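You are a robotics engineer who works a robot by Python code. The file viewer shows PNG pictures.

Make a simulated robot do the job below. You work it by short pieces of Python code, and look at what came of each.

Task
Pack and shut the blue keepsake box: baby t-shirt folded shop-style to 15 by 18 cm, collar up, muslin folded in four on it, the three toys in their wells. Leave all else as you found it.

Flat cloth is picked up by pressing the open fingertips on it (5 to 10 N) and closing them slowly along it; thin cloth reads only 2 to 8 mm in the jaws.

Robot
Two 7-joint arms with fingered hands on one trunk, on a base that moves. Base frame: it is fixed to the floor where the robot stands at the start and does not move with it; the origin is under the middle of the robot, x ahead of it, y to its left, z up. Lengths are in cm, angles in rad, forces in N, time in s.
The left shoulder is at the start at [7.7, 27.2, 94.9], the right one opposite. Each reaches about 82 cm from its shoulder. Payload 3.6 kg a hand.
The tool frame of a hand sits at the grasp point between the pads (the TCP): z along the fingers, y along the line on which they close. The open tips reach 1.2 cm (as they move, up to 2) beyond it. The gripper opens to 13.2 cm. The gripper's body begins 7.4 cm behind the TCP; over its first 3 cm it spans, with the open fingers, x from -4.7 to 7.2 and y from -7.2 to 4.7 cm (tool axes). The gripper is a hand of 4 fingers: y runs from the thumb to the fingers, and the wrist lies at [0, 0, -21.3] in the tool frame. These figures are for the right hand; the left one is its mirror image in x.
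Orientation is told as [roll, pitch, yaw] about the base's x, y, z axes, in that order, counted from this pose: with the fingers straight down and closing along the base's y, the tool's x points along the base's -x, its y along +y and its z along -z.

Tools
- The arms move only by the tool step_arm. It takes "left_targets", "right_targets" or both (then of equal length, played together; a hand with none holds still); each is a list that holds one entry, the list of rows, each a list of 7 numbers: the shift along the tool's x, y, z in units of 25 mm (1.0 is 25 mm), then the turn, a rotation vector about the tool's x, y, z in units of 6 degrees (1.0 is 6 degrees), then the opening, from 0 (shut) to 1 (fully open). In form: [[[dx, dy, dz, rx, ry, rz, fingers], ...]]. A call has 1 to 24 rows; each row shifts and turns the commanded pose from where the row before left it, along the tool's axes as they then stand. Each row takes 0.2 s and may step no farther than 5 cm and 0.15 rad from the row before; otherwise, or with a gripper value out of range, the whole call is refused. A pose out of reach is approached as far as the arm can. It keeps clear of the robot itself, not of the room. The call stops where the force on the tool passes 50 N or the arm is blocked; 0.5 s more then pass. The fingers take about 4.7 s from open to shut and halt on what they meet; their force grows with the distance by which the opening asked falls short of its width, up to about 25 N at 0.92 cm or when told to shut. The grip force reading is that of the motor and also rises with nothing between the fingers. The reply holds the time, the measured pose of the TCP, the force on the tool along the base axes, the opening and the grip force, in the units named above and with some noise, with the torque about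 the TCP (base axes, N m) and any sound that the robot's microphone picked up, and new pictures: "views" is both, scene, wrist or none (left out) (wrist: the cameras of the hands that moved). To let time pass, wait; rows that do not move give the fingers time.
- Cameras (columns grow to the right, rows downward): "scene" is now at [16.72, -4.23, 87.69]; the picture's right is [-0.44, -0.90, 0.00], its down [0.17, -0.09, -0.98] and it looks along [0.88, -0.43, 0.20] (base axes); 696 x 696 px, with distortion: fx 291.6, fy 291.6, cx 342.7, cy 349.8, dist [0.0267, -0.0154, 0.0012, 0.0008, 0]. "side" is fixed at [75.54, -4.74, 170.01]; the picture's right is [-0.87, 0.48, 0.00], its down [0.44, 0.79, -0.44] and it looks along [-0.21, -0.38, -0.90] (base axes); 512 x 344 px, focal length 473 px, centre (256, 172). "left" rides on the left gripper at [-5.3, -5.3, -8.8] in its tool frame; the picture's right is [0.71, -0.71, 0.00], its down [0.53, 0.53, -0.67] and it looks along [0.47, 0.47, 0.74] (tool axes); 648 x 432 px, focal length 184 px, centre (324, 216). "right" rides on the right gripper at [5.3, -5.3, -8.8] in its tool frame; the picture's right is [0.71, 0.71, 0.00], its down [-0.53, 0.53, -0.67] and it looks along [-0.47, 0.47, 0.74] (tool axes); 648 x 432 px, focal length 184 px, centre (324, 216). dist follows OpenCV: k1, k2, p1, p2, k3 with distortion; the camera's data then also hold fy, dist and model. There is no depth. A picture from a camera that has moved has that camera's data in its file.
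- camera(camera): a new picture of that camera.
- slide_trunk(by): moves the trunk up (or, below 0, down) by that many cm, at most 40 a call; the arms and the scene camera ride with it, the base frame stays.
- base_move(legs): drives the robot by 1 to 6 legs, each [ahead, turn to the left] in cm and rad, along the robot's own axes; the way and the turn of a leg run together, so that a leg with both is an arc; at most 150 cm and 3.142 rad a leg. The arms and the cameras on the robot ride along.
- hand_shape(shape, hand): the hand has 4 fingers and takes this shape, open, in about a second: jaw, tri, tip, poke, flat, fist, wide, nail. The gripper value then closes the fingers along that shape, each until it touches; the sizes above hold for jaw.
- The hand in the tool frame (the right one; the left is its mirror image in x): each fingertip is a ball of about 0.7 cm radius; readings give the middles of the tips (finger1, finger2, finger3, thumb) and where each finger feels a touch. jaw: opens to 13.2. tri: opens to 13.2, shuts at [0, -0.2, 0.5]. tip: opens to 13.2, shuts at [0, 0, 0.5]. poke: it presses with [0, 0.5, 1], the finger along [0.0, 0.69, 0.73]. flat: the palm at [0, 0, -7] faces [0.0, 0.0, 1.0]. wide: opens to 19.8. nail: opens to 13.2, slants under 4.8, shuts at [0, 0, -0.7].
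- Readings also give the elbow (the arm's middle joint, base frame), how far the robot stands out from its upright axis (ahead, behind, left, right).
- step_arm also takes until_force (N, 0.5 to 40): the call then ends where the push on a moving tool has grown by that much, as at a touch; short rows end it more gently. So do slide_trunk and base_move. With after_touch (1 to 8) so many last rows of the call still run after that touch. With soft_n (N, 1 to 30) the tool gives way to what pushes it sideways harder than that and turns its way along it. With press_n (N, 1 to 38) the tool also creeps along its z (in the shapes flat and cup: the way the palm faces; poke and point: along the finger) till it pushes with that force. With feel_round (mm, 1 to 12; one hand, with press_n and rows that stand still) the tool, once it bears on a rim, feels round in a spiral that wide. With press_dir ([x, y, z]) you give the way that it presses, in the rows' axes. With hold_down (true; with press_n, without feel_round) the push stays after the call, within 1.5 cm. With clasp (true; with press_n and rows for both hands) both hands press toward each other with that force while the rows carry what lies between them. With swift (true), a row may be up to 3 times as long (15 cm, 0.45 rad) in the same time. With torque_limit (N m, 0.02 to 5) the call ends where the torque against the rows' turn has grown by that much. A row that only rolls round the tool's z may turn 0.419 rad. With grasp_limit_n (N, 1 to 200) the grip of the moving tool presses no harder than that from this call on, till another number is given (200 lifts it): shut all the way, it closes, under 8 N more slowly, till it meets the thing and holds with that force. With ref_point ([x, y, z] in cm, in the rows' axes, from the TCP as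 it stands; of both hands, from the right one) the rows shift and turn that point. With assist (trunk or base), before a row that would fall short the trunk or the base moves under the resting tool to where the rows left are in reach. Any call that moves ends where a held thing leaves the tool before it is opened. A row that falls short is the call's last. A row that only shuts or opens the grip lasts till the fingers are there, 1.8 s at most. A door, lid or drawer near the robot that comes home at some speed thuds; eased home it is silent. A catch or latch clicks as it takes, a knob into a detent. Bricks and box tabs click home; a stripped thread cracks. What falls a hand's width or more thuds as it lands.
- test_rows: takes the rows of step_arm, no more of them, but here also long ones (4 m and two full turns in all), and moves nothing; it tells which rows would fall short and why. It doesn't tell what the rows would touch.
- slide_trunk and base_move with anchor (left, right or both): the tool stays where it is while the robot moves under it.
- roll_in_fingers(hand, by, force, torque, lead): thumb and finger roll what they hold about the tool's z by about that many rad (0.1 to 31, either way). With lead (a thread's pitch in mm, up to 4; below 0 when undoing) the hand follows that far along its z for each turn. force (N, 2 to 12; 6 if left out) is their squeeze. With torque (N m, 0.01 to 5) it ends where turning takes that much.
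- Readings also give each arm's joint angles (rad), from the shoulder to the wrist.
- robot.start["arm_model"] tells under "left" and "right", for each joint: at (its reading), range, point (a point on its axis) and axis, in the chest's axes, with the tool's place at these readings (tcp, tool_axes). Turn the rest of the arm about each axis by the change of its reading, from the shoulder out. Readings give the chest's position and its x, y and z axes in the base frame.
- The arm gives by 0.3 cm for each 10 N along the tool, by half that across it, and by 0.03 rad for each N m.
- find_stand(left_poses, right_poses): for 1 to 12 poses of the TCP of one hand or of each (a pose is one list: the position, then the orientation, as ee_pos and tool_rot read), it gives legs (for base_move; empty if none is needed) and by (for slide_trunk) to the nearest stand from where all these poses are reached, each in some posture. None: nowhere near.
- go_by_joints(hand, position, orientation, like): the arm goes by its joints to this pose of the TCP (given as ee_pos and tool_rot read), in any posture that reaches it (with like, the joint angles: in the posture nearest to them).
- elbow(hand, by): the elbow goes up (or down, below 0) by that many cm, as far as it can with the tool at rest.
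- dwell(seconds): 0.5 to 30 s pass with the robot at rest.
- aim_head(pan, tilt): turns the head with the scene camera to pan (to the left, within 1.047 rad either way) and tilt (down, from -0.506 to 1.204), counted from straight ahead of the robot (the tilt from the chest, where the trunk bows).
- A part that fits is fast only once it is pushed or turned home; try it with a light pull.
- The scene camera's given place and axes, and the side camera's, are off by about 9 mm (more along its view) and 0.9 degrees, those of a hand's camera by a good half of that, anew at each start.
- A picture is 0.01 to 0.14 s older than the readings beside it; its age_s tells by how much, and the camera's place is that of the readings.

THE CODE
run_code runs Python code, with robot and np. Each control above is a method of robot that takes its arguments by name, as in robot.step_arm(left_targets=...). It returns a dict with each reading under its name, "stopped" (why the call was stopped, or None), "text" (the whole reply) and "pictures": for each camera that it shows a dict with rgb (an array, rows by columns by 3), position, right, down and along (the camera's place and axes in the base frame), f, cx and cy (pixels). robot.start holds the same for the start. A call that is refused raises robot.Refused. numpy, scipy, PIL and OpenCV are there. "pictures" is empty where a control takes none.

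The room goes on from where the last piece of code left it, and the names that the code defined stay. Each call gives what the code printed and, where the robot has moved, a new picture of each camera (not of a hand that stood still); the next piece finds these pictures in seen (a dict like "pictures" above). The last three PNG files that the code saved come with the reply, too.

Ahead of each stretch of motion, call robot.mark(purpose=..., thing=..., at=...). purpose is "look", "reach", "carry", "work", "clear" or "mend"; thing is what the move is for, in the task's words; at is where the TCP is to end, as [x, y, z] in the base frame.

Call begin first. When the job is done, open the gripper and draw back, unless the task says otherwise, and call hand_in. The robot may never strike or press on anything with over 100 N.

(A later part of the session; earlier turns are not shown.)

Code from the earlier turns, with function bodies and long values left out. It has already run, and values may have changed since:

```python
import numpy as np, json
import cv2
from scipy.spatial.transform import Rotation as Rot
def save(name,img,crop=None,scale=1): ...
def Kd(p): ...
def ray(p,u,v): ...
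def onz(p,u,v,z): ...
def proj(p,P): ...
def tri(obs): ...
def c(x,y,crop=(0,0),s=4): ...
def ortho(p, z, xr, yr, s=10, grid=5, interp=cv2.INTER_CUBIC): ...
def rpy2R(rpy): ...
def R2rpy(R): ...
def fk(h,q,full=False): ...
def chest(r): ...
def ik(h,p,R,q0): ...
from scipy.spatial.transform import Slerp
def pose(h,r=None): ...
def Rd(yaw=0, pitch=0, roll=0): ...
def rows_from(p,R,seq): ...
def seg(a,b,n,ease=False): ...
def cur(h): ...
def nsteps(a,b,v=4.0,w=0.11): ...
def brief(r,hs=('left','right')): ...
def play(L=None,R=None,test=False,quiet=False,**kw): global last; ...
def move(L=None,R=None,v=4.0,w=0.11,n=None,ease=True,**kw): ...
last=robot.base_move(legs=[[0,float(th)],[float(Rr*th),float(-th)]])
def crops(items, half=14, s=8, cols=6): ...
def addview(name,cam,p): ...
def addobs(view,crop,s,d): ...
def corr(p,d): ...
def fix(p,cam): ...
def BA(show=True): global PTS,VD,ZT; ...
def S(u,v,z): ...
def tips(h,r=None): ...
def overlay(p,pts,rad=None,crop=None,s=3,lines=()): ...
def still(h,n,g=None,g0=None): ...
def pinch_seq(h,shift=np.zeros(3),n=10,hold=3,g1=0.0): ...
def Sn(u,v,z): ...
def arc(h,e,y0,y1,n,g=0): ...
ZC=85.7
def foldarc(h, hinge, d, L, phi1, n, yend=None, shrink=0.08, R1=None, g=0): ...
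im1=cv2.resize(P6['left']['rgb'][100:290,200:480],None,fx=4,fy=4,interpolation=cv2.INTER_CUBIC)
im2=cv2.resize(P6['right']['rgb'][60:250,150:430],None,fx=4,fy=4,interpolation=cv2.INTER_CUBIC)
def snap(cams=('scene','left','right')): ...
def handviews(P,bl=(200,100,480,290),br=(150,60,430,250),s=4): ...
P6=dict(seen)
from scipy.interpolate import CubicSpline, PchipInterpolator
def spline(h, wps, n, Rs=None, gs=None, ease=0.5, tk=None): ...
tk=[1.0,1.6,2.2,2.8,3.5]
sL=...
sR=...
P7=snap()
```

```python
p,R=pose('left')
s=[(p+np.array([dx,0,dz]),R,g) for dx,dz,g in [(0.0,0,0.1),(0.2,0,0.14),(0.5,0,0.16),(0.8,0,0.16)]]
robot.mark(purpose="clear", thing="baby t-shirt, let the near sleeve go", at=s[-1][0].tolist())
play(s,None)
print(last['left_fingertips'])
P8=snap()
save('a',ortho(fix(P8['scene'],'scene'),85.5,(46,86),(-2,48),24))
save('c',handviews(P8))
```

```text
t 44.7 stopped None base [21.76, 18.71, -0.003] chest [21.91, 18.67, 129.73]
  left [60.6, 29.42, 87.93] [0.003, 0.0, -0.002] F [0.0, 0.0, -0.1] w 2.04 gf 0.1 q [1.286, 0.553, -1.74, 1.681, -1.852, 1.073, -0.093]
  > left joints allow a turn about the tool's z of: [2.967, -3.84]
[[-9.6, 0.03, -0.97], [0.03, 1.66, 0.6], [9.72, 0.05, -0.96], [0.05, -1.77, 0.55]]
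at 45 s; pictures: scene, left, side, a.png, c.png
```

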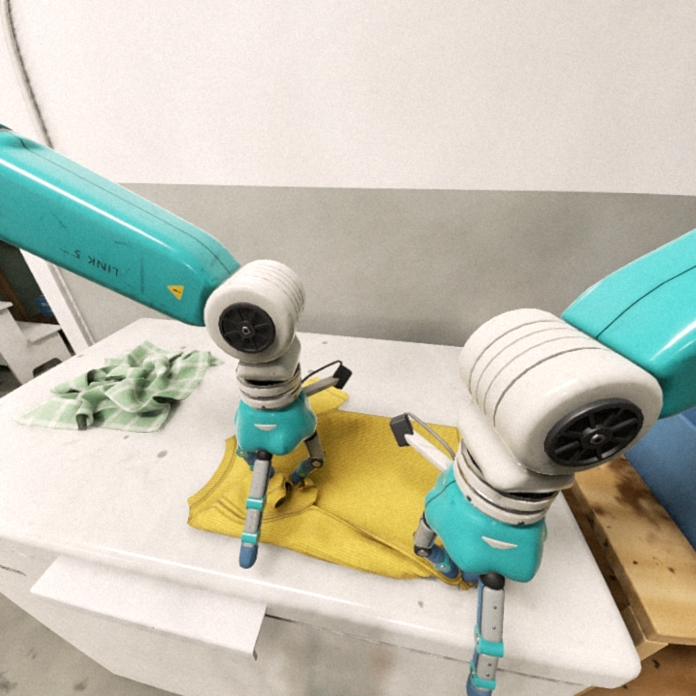

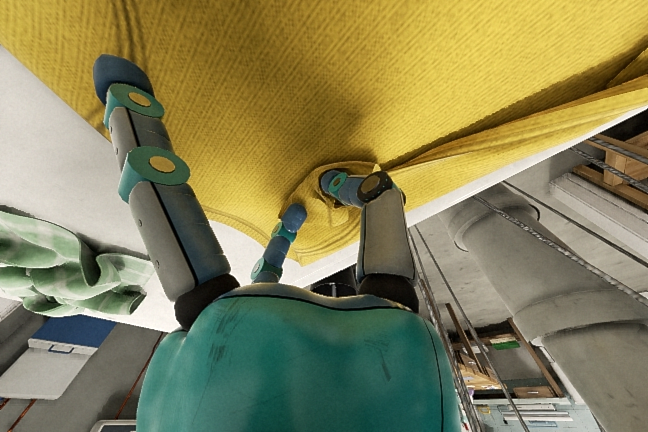

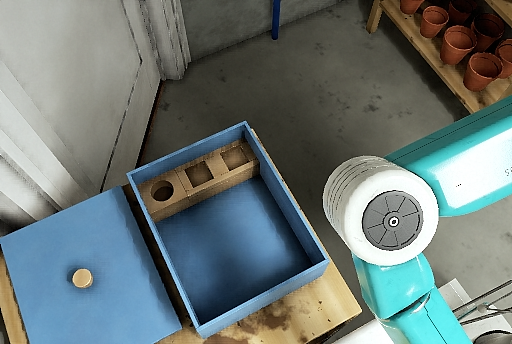

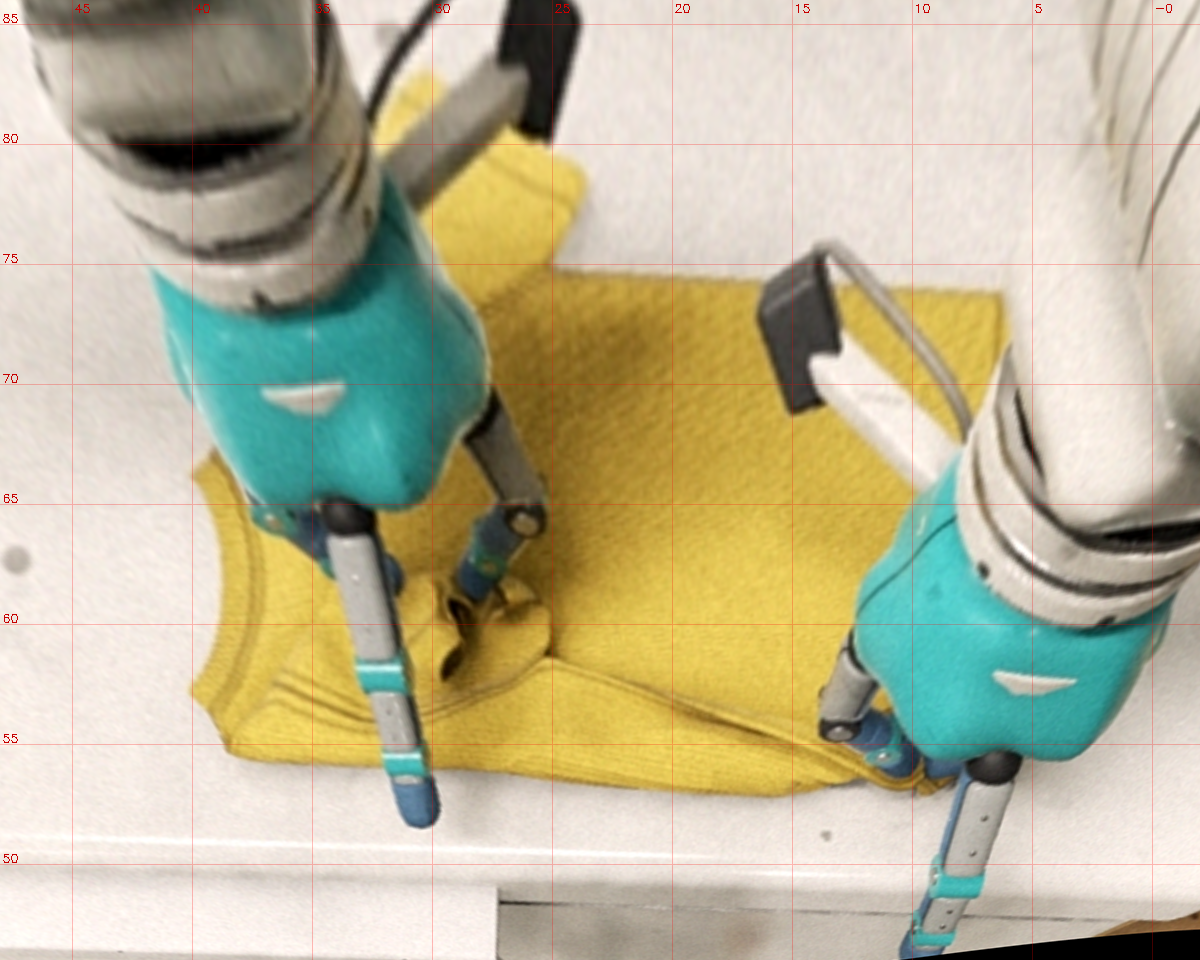

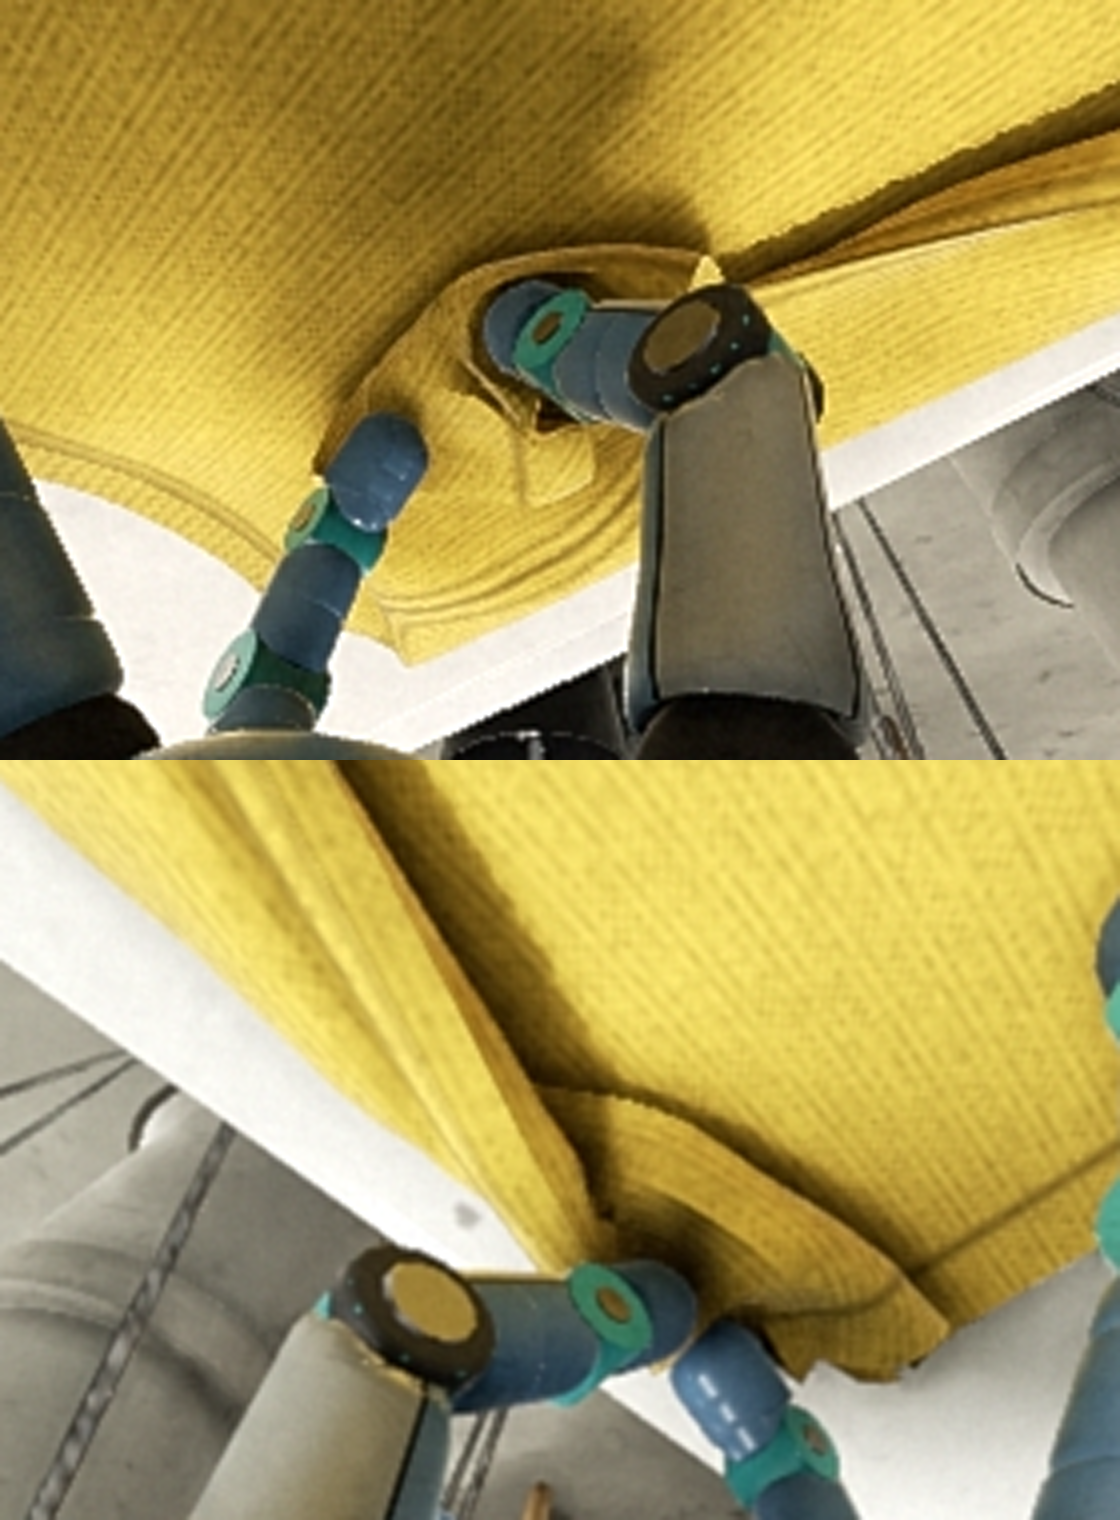

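```python
p,R=pose('left')
s=spline('left',[(60.9,29.6,87.1),(62.5,29.6,86.95),(64.5,29.6,86.95)],8)
robot.mark(purpose="work", thing="baby t-shirt, smooth the near sleeve", at=s[-1][0].tolist())
play(s,None)
P9=snap()
save('a',ortho(fix(P9['scene'],'scene'),85.5,(46,86),(-2,48),24))
save('c',handviews(P9))
```

```text
t 46.5 stopped None base [21.76, 18.71, -0.003] chest [21.91, 18.68, 129.73]
  left [64.48, 29.65, 86.98] [0.003, 0.0, -0.002] F [-0.2, 0.0, 0.0] w 2.04 gf 0.0 q [1.272, 0.515, -1.719, 1.503, -1.782, 1.059, -0.251]
  > left joints allow a turn about the tool's z of: [2.618, -3.84]
at 47 s; pictures: scene, left, side, a.png, c.png
```

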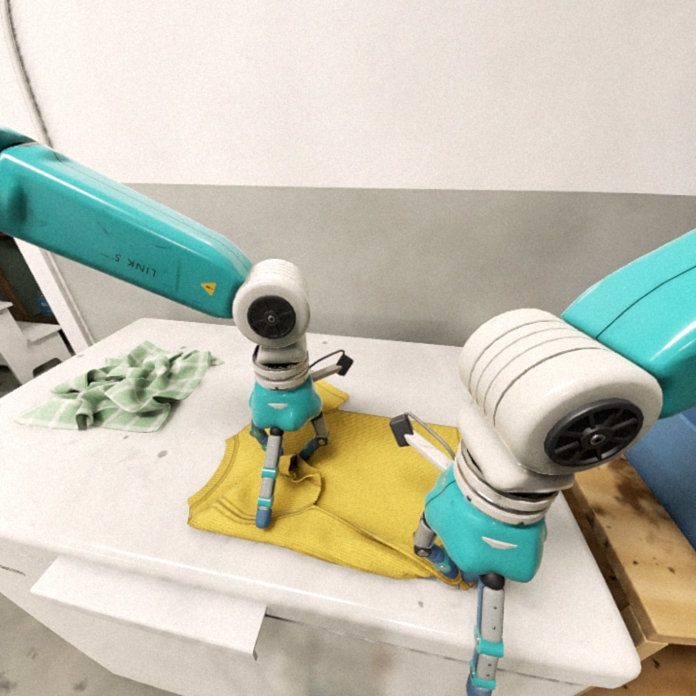

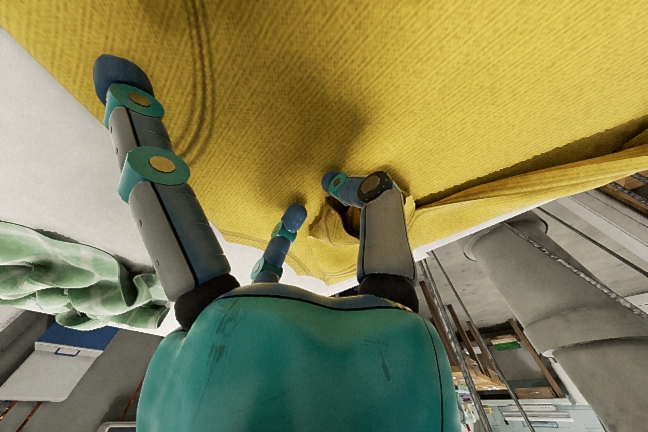

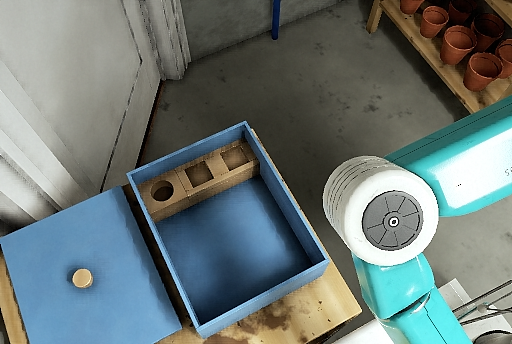

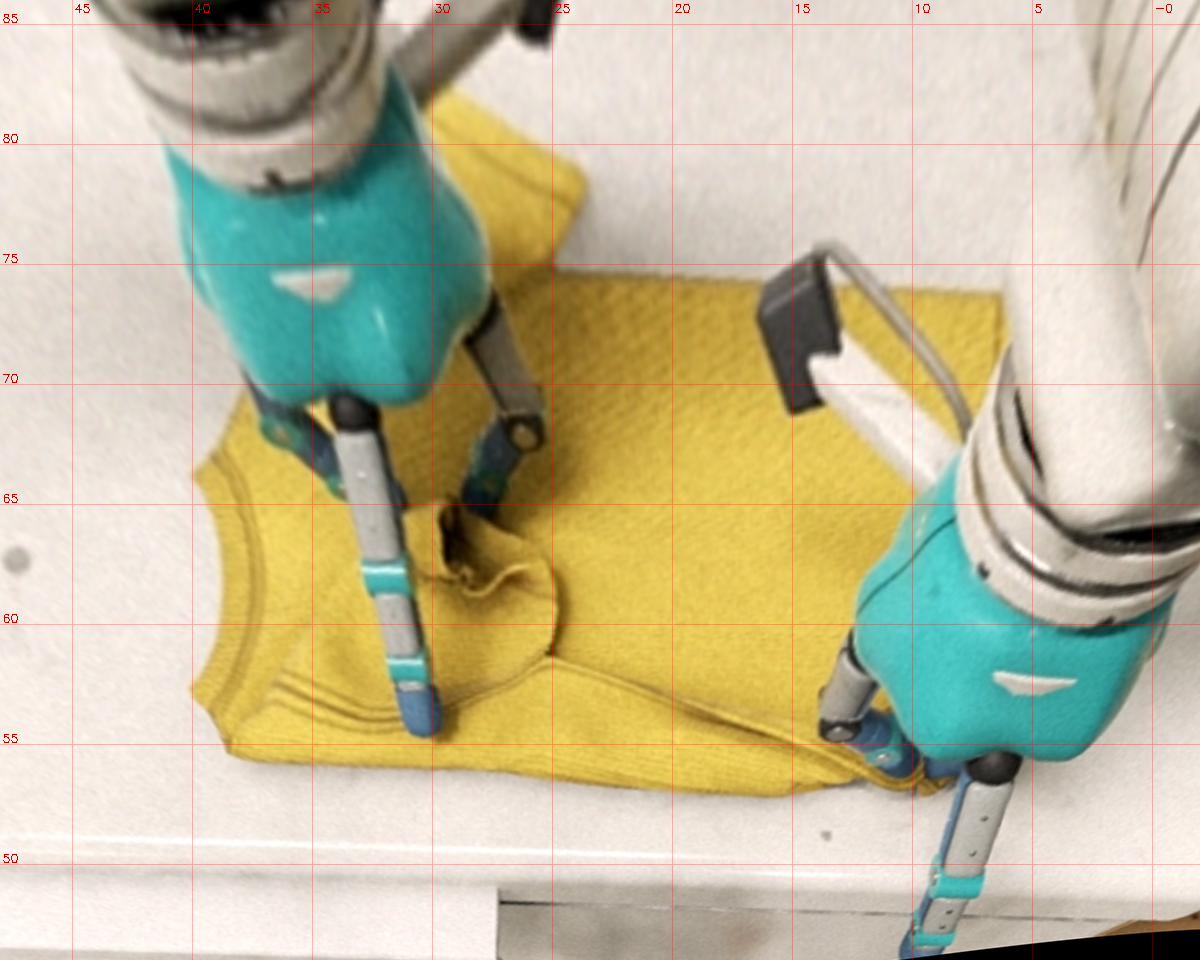

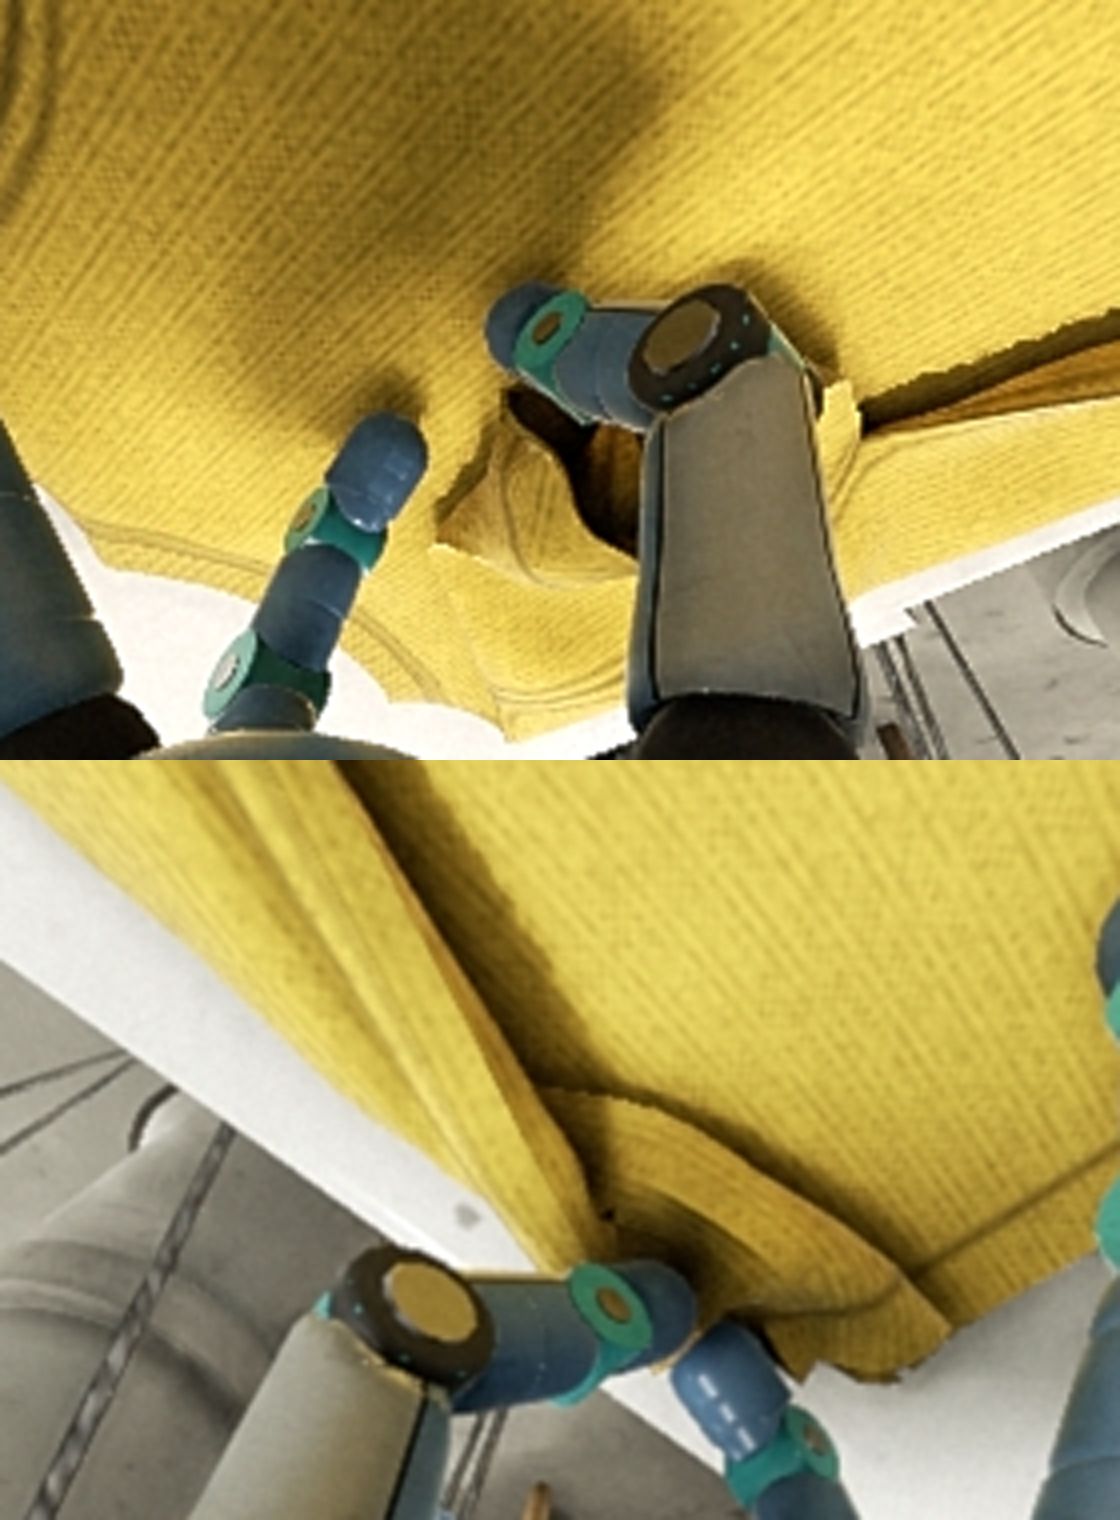

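```python
sL=spline('left',[(63.5,29.6,89.3),(60.3,29.6,89.3),(59.0,29.6,87.6),(60.5,29.6,86.8),(68.5,29.6,86.8)],24,gs=[.14,.11,.11,.11,.11],tk=[0.8,1.6,2.3,2.9,5.2],ease=0.2)
sR=spline('right',[(53.6,10.2,87.55),(53.5,9.8,87.3),(53.9,9.6,86.65),(61.0,9.6,86.6)],24,gs=[.14,.2,.2,.2],tk=[0.9,1.6,2.3,5.2],ease=0.2)
robot.mark(purpose="work", thing="baby t-shirt, smooth the near flap", at=sL[-1][0].tolist())
play(sL,sR)
P10=snap()
save('a',ortho(fix(P10['scene'],'scene'),85.5,(46,86),(-2,48),24))
save('c',handviews(P10,br=(150,100,430,290)))
```

```text
t 51.7 stopped None base [21.76, 18.71, -0.003] chest [21.94, 18.7, 129.88]
  left [68.52, 29.54, 86.74] [0.004, 0.009, -0.003] F [-0.7, 0.2, 0.6] w 1.48 gf 0.1 q [1.26, 0.452, -1.674, 1.288, -1.698, 1.077, -0.435]
  right [61.02, 9.61, 86.53] [0.007, -0.002, -3.139] F [-0.2, -0.2, 0.1] w 2.56 gf 0.1 q [1.368, 0.443, -1.868, 1.576, -1.761, 0.96, -0.091]
  > left joints allow a turn about the tool's z of: [2.443, -3.491]
  > right joints allow a turn about the tool's z of: [3.84, -2.793]
at 52 s; pictures: scene, right, left, side, a.png, c.png
```

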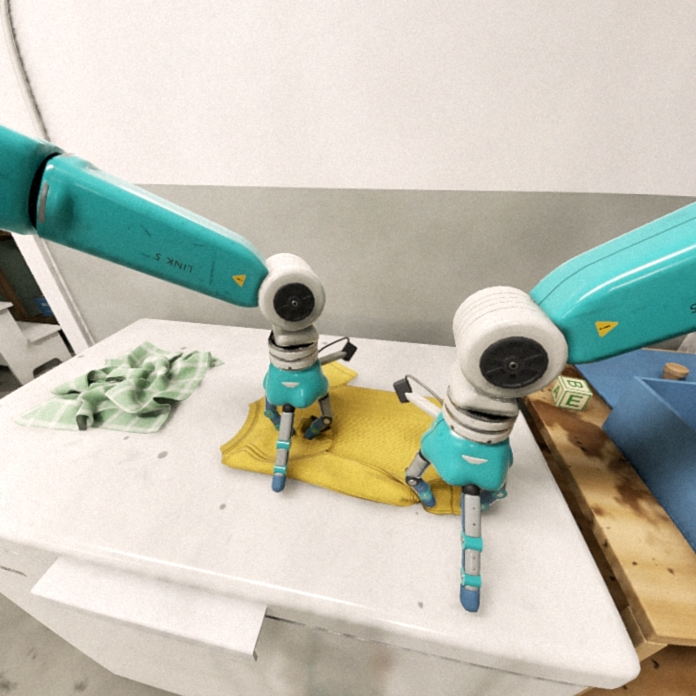

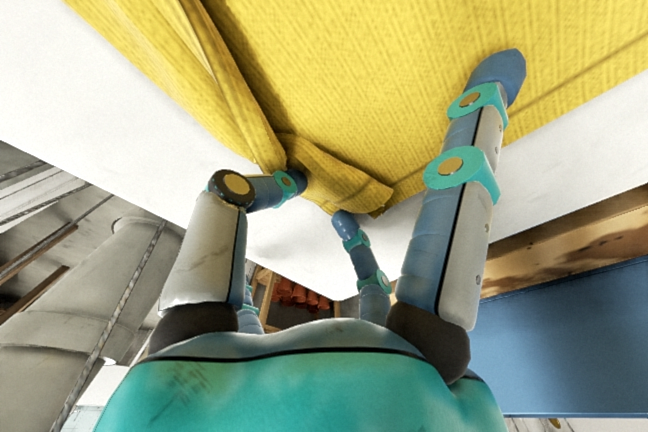

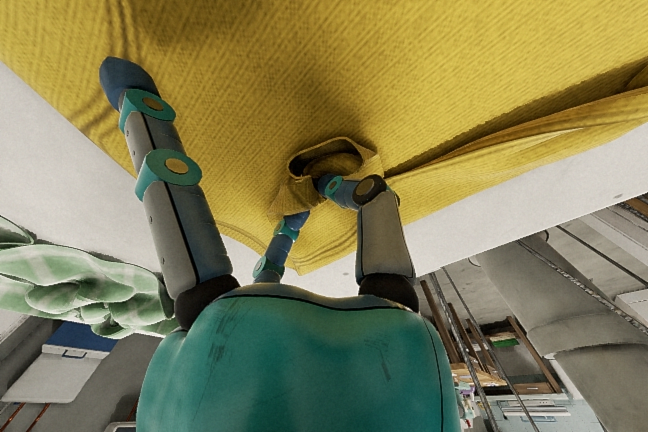

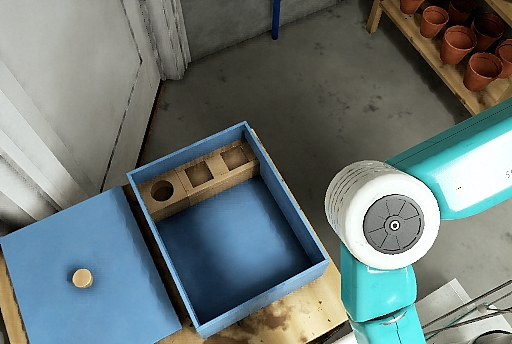

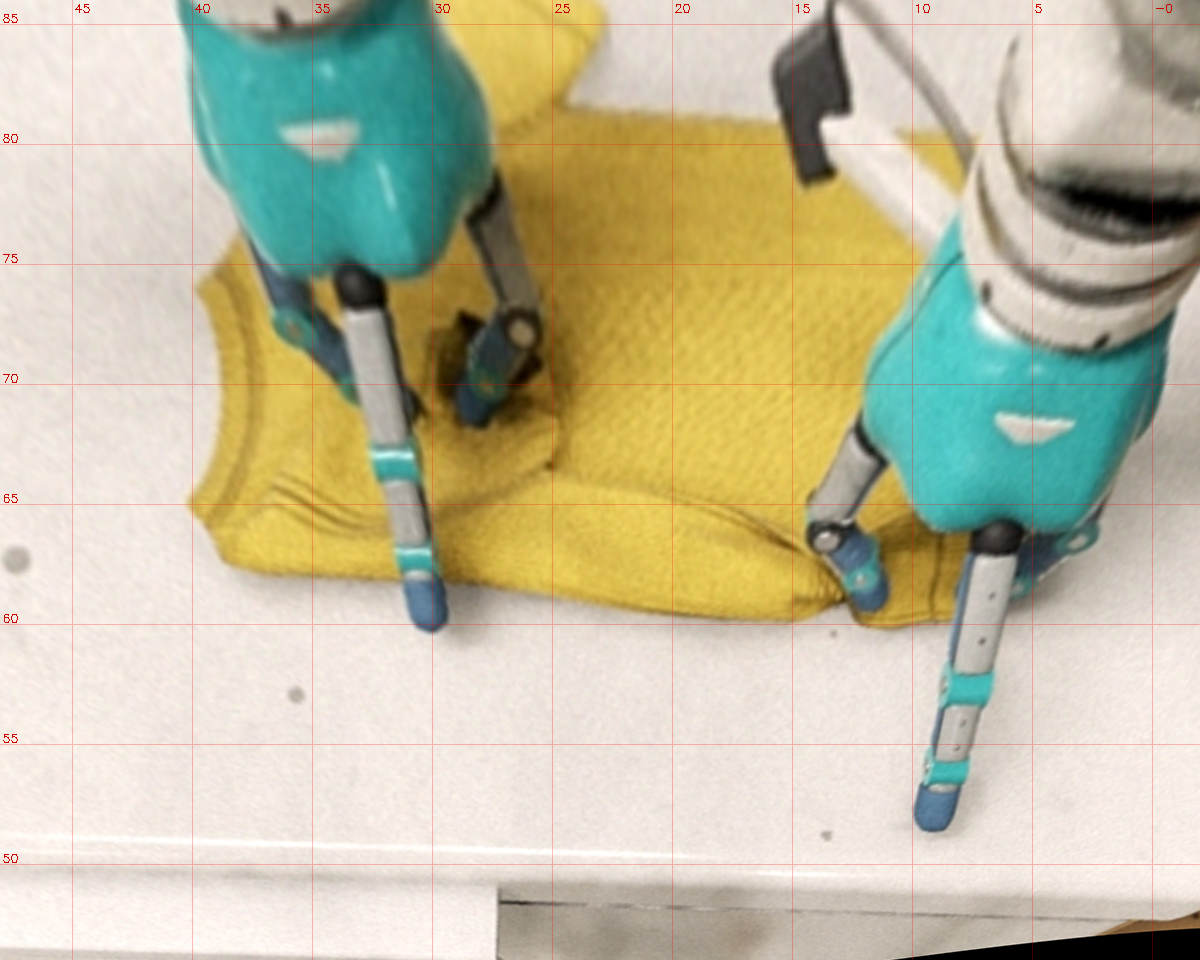

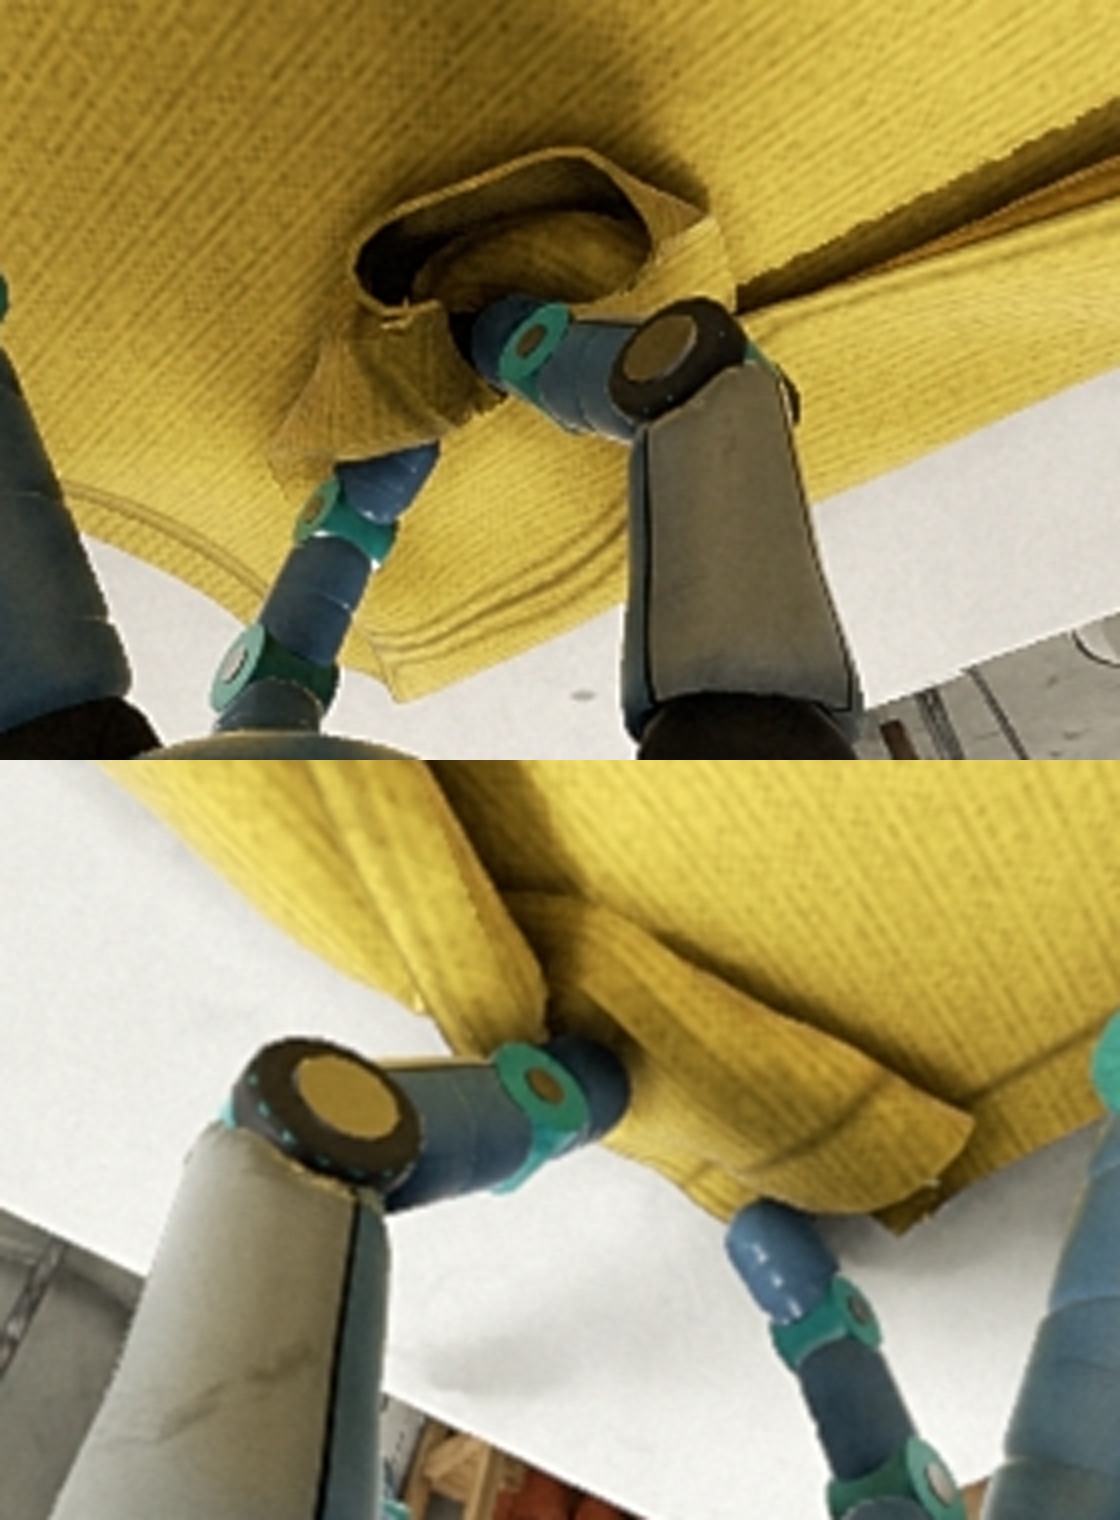

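```python
robot.mark(purpose="mend", thing="baby t-shirt, flatten the near sleeve", at=[74,29.6,87.2])
play(None,still('right',5),press_n=3)
s=spline('left',[(68.7,29.6,87.25),(71.5,29.6,87.2),(74.0,29.6,87.05)],10,ease=0.2)
play(s,None)
P11=snap()
save('a',ortho(fix(P11['scene'],'scene'),85.5,(52,92),(-2,48),24))
save('c',handviews(P11,br=(150,100,430,290)))
```

```text
t 53.0 stopped None base [21.76, 18.71, -0.003] chest [21.89, 18.71, 129.89]
  right [61.04, 9.63, 86.15] [0.005, 0.0, -3.138] F [-0.4, -0.1, 4.1] w 2.68 gf 0.1 q [1.36, 0.438, -1.871, 1.566, -1.765, 0.955, -0.096]
  > left_mean force: [-0.39, -0.03, 0.13]
  > right_mean force: [-0.2, -0.11, 0.88]
  > right joints allow a turn about the tool's z of: [3.84, -2.793]
t 55.2 stopped None base [21.76, 18.71, -0.003] chest [21.9, 18.69, 129.88]
  left [73.97, 29.53, 87.07] [0.007, 0.005, -0.002] F [-0.2, 0.0, 0.2] w 1.48 gf 0.1 q [1.26, 0.339, -1.62, 0.958, -1.604, 1.114, -0.681]
  > left joints allow a turn about the tool's z of: [2.269, -3.665]
at 55 s; pictures: scene, right, left, side, a.png, c.png
```

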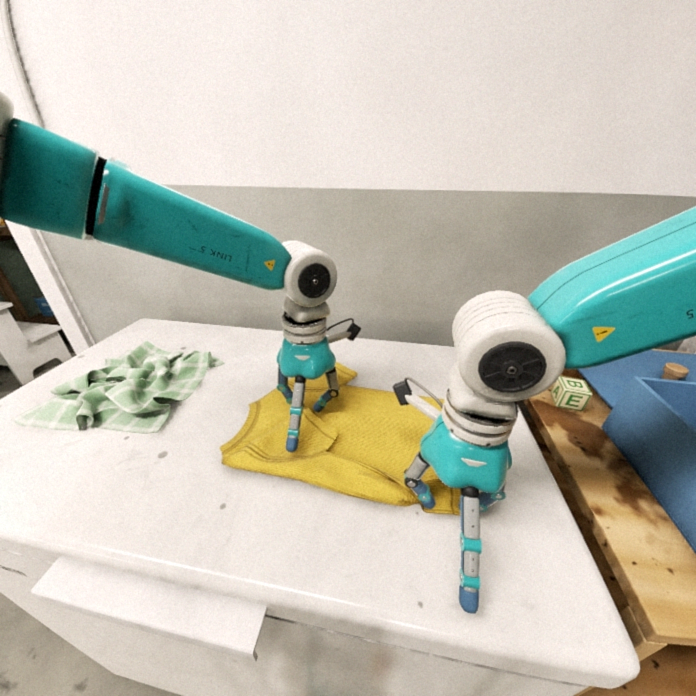

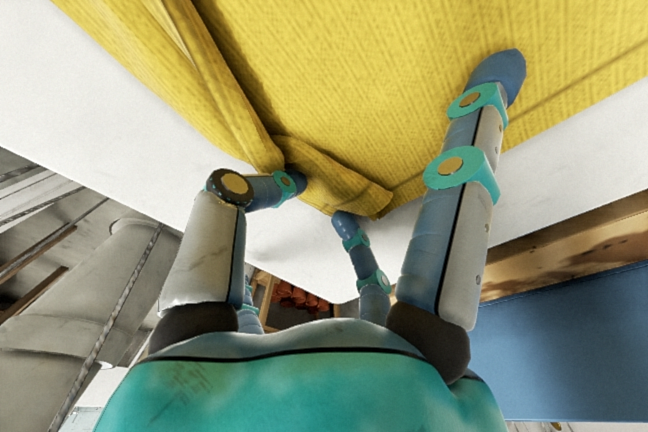

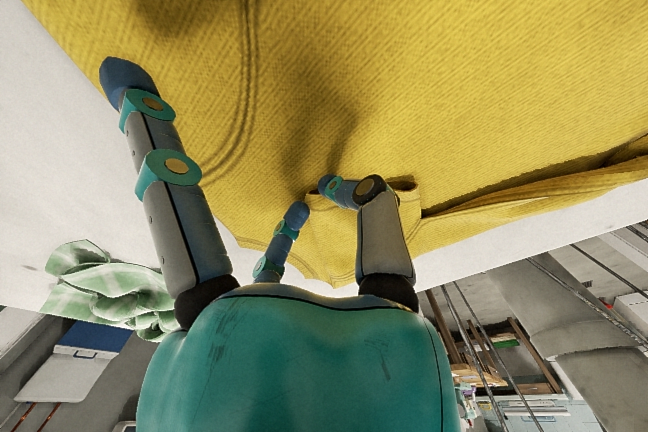

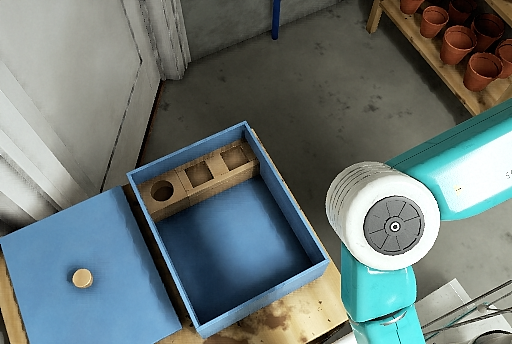

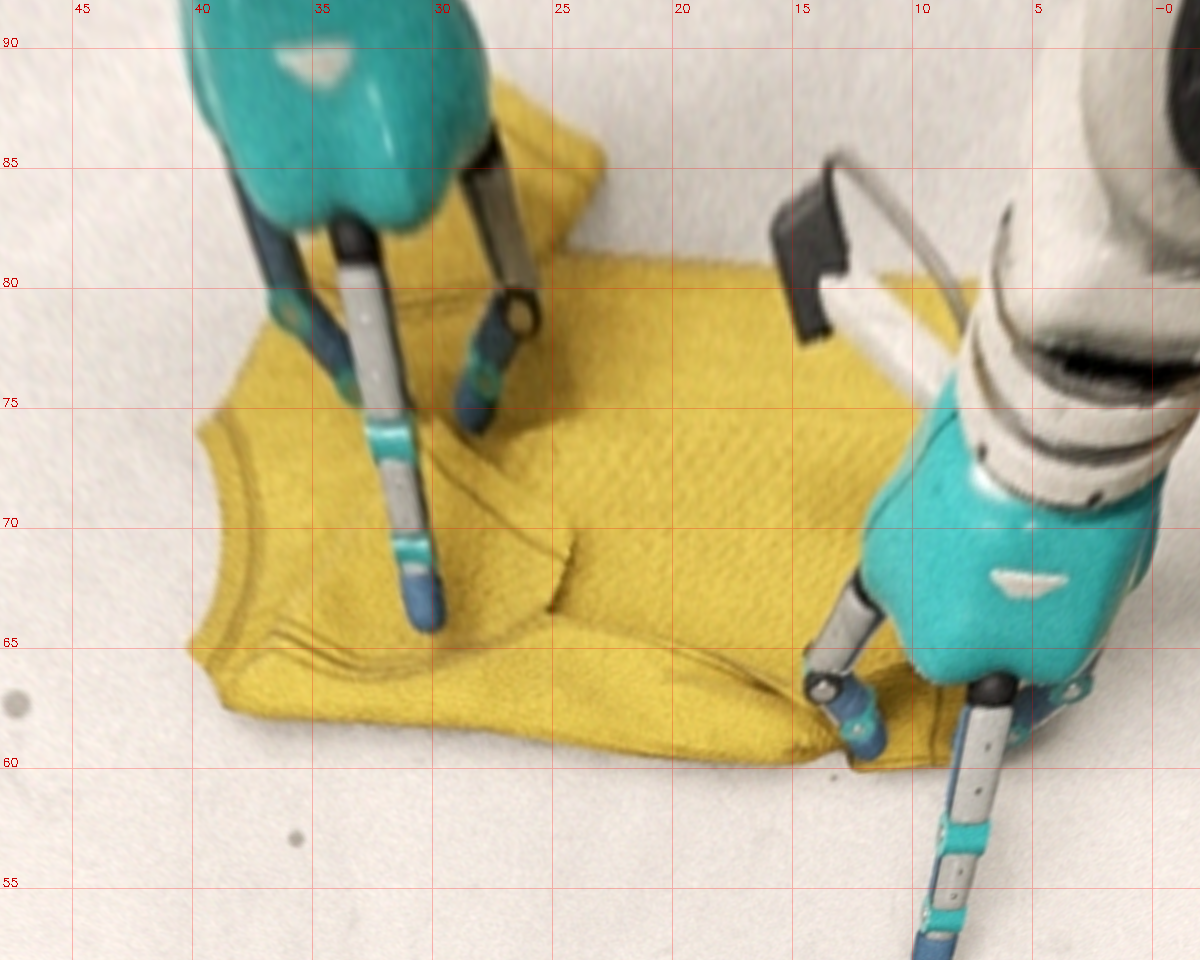

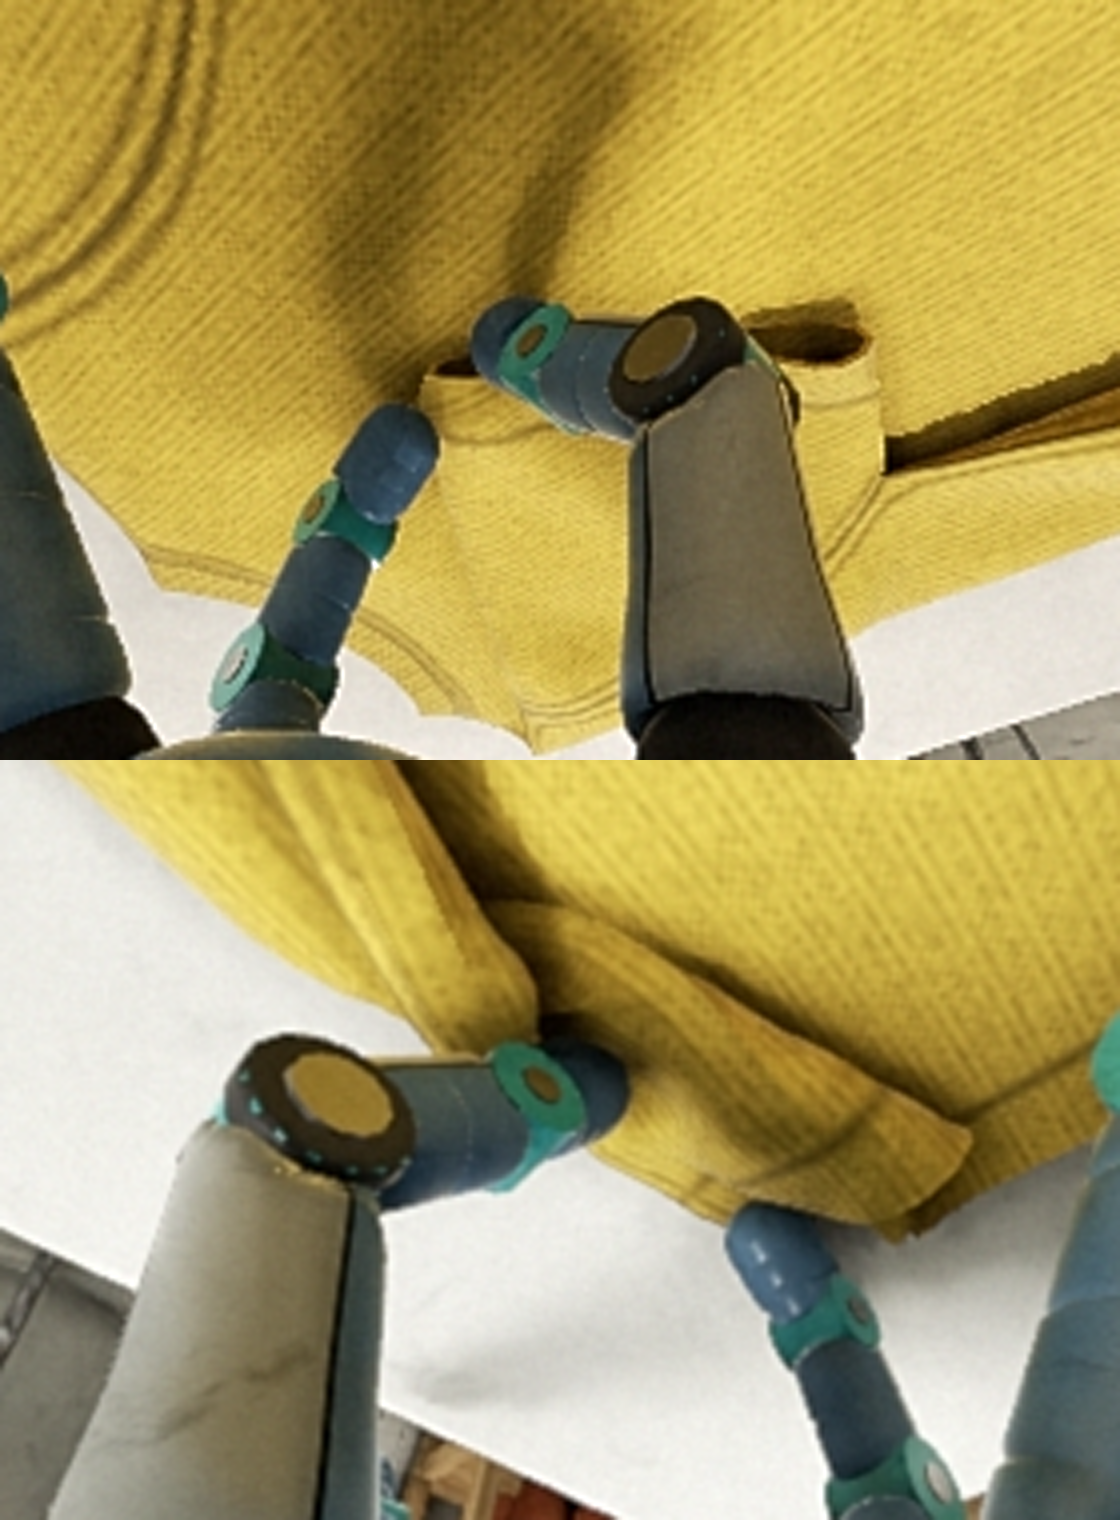

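```python
robot.mark(purpose="mend", thing="baby t-shirt, flatten the near hem corner", at=[67,10.6,86.8])
sL=spline('left',[(72.5,29.4,88.6),(66,28.8,88.6),(64.2,28.5,86.7)],10,gs=[.15,.25,.3])
sR=spline('right',[(60.95,9.65,87.3),(60.0,10.2,87.4),(59.6,10.6,86.85)],10)
play(sL,sR)
play(still('left',5),None,press_n=3)
s=spline('right',[(63,10.6,86.8),(67.0,10.6,86.8)],12,ease=0.2)
play(None,s)
P12=snap()
save('a',ortho(fix(P12['scene'],'scene'),85.5,(52,92),(-2,48),24))
save('c',handviews(P12,br=(150,100,430,290)))
```

```text
t 57.7 stopped None base [21.76, 18.71, -0.003] chest [21.93, 18.7, 129.88]
  left [64.21, 28.55, 86.66] [0.005, 0.0, -0.002] F [0.1, 0.0, 0.3] w 3.92 gf 0.1 q [1.26, 0.482, -1.707, 1.48, -1.794, 1.07, -0.243]
  right [59.59, 10.64, 86.75] [0.007, -0.002, -3.138] F [-0.2, 0.0, -0.1] w 2.64 gf 0.0 q [1.374, 0.426, -1.868, 1.614, -1.787, 0.972, -0.028]
  > left joints allow a turn about the tool's z of: [2.793, -3.84]
  > right joints allow a turn about the tool's z of: [3.142, -2.967]
t 59.1 stopped None base [21.76, 18.71, -0.003] chest [21.91, 18.7, 129.88]
  left [64.22, 28.48, 86.48] [0.004, 0.0, -0.003] F [0.3, 0.3, 2.8] w 4.02 gf 0.0 q [1.257, 0.478, -1.709, 1.473, -1.796, 1.066, -0.244]
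  > left_mean force: [0.26, 0.36, 1.96]
  > right_mean force: [-0.12, -0.07, -0.05]
  > left joints allow a turn about the tool's z of: [2.793, -3.84]
t 61.8 stopped None base [21.76, 18.71, -0.003] chest [21.91, 18.7, 129.88]
  right [66.99, 10.61, 86.85] [0.009, -0.003, -3.14] F [-0.2, 0.1, -0.1] w 2.64 gf 0.1 q [1.351, 0.37, -1.798, 1.293, -1.623, 1.005, -0.349]
  > right joints allow a turn about the tool's z of: [3.316, -2.618]
at 62 s; pictures: scene, right, left, side, a.png, c.png
```

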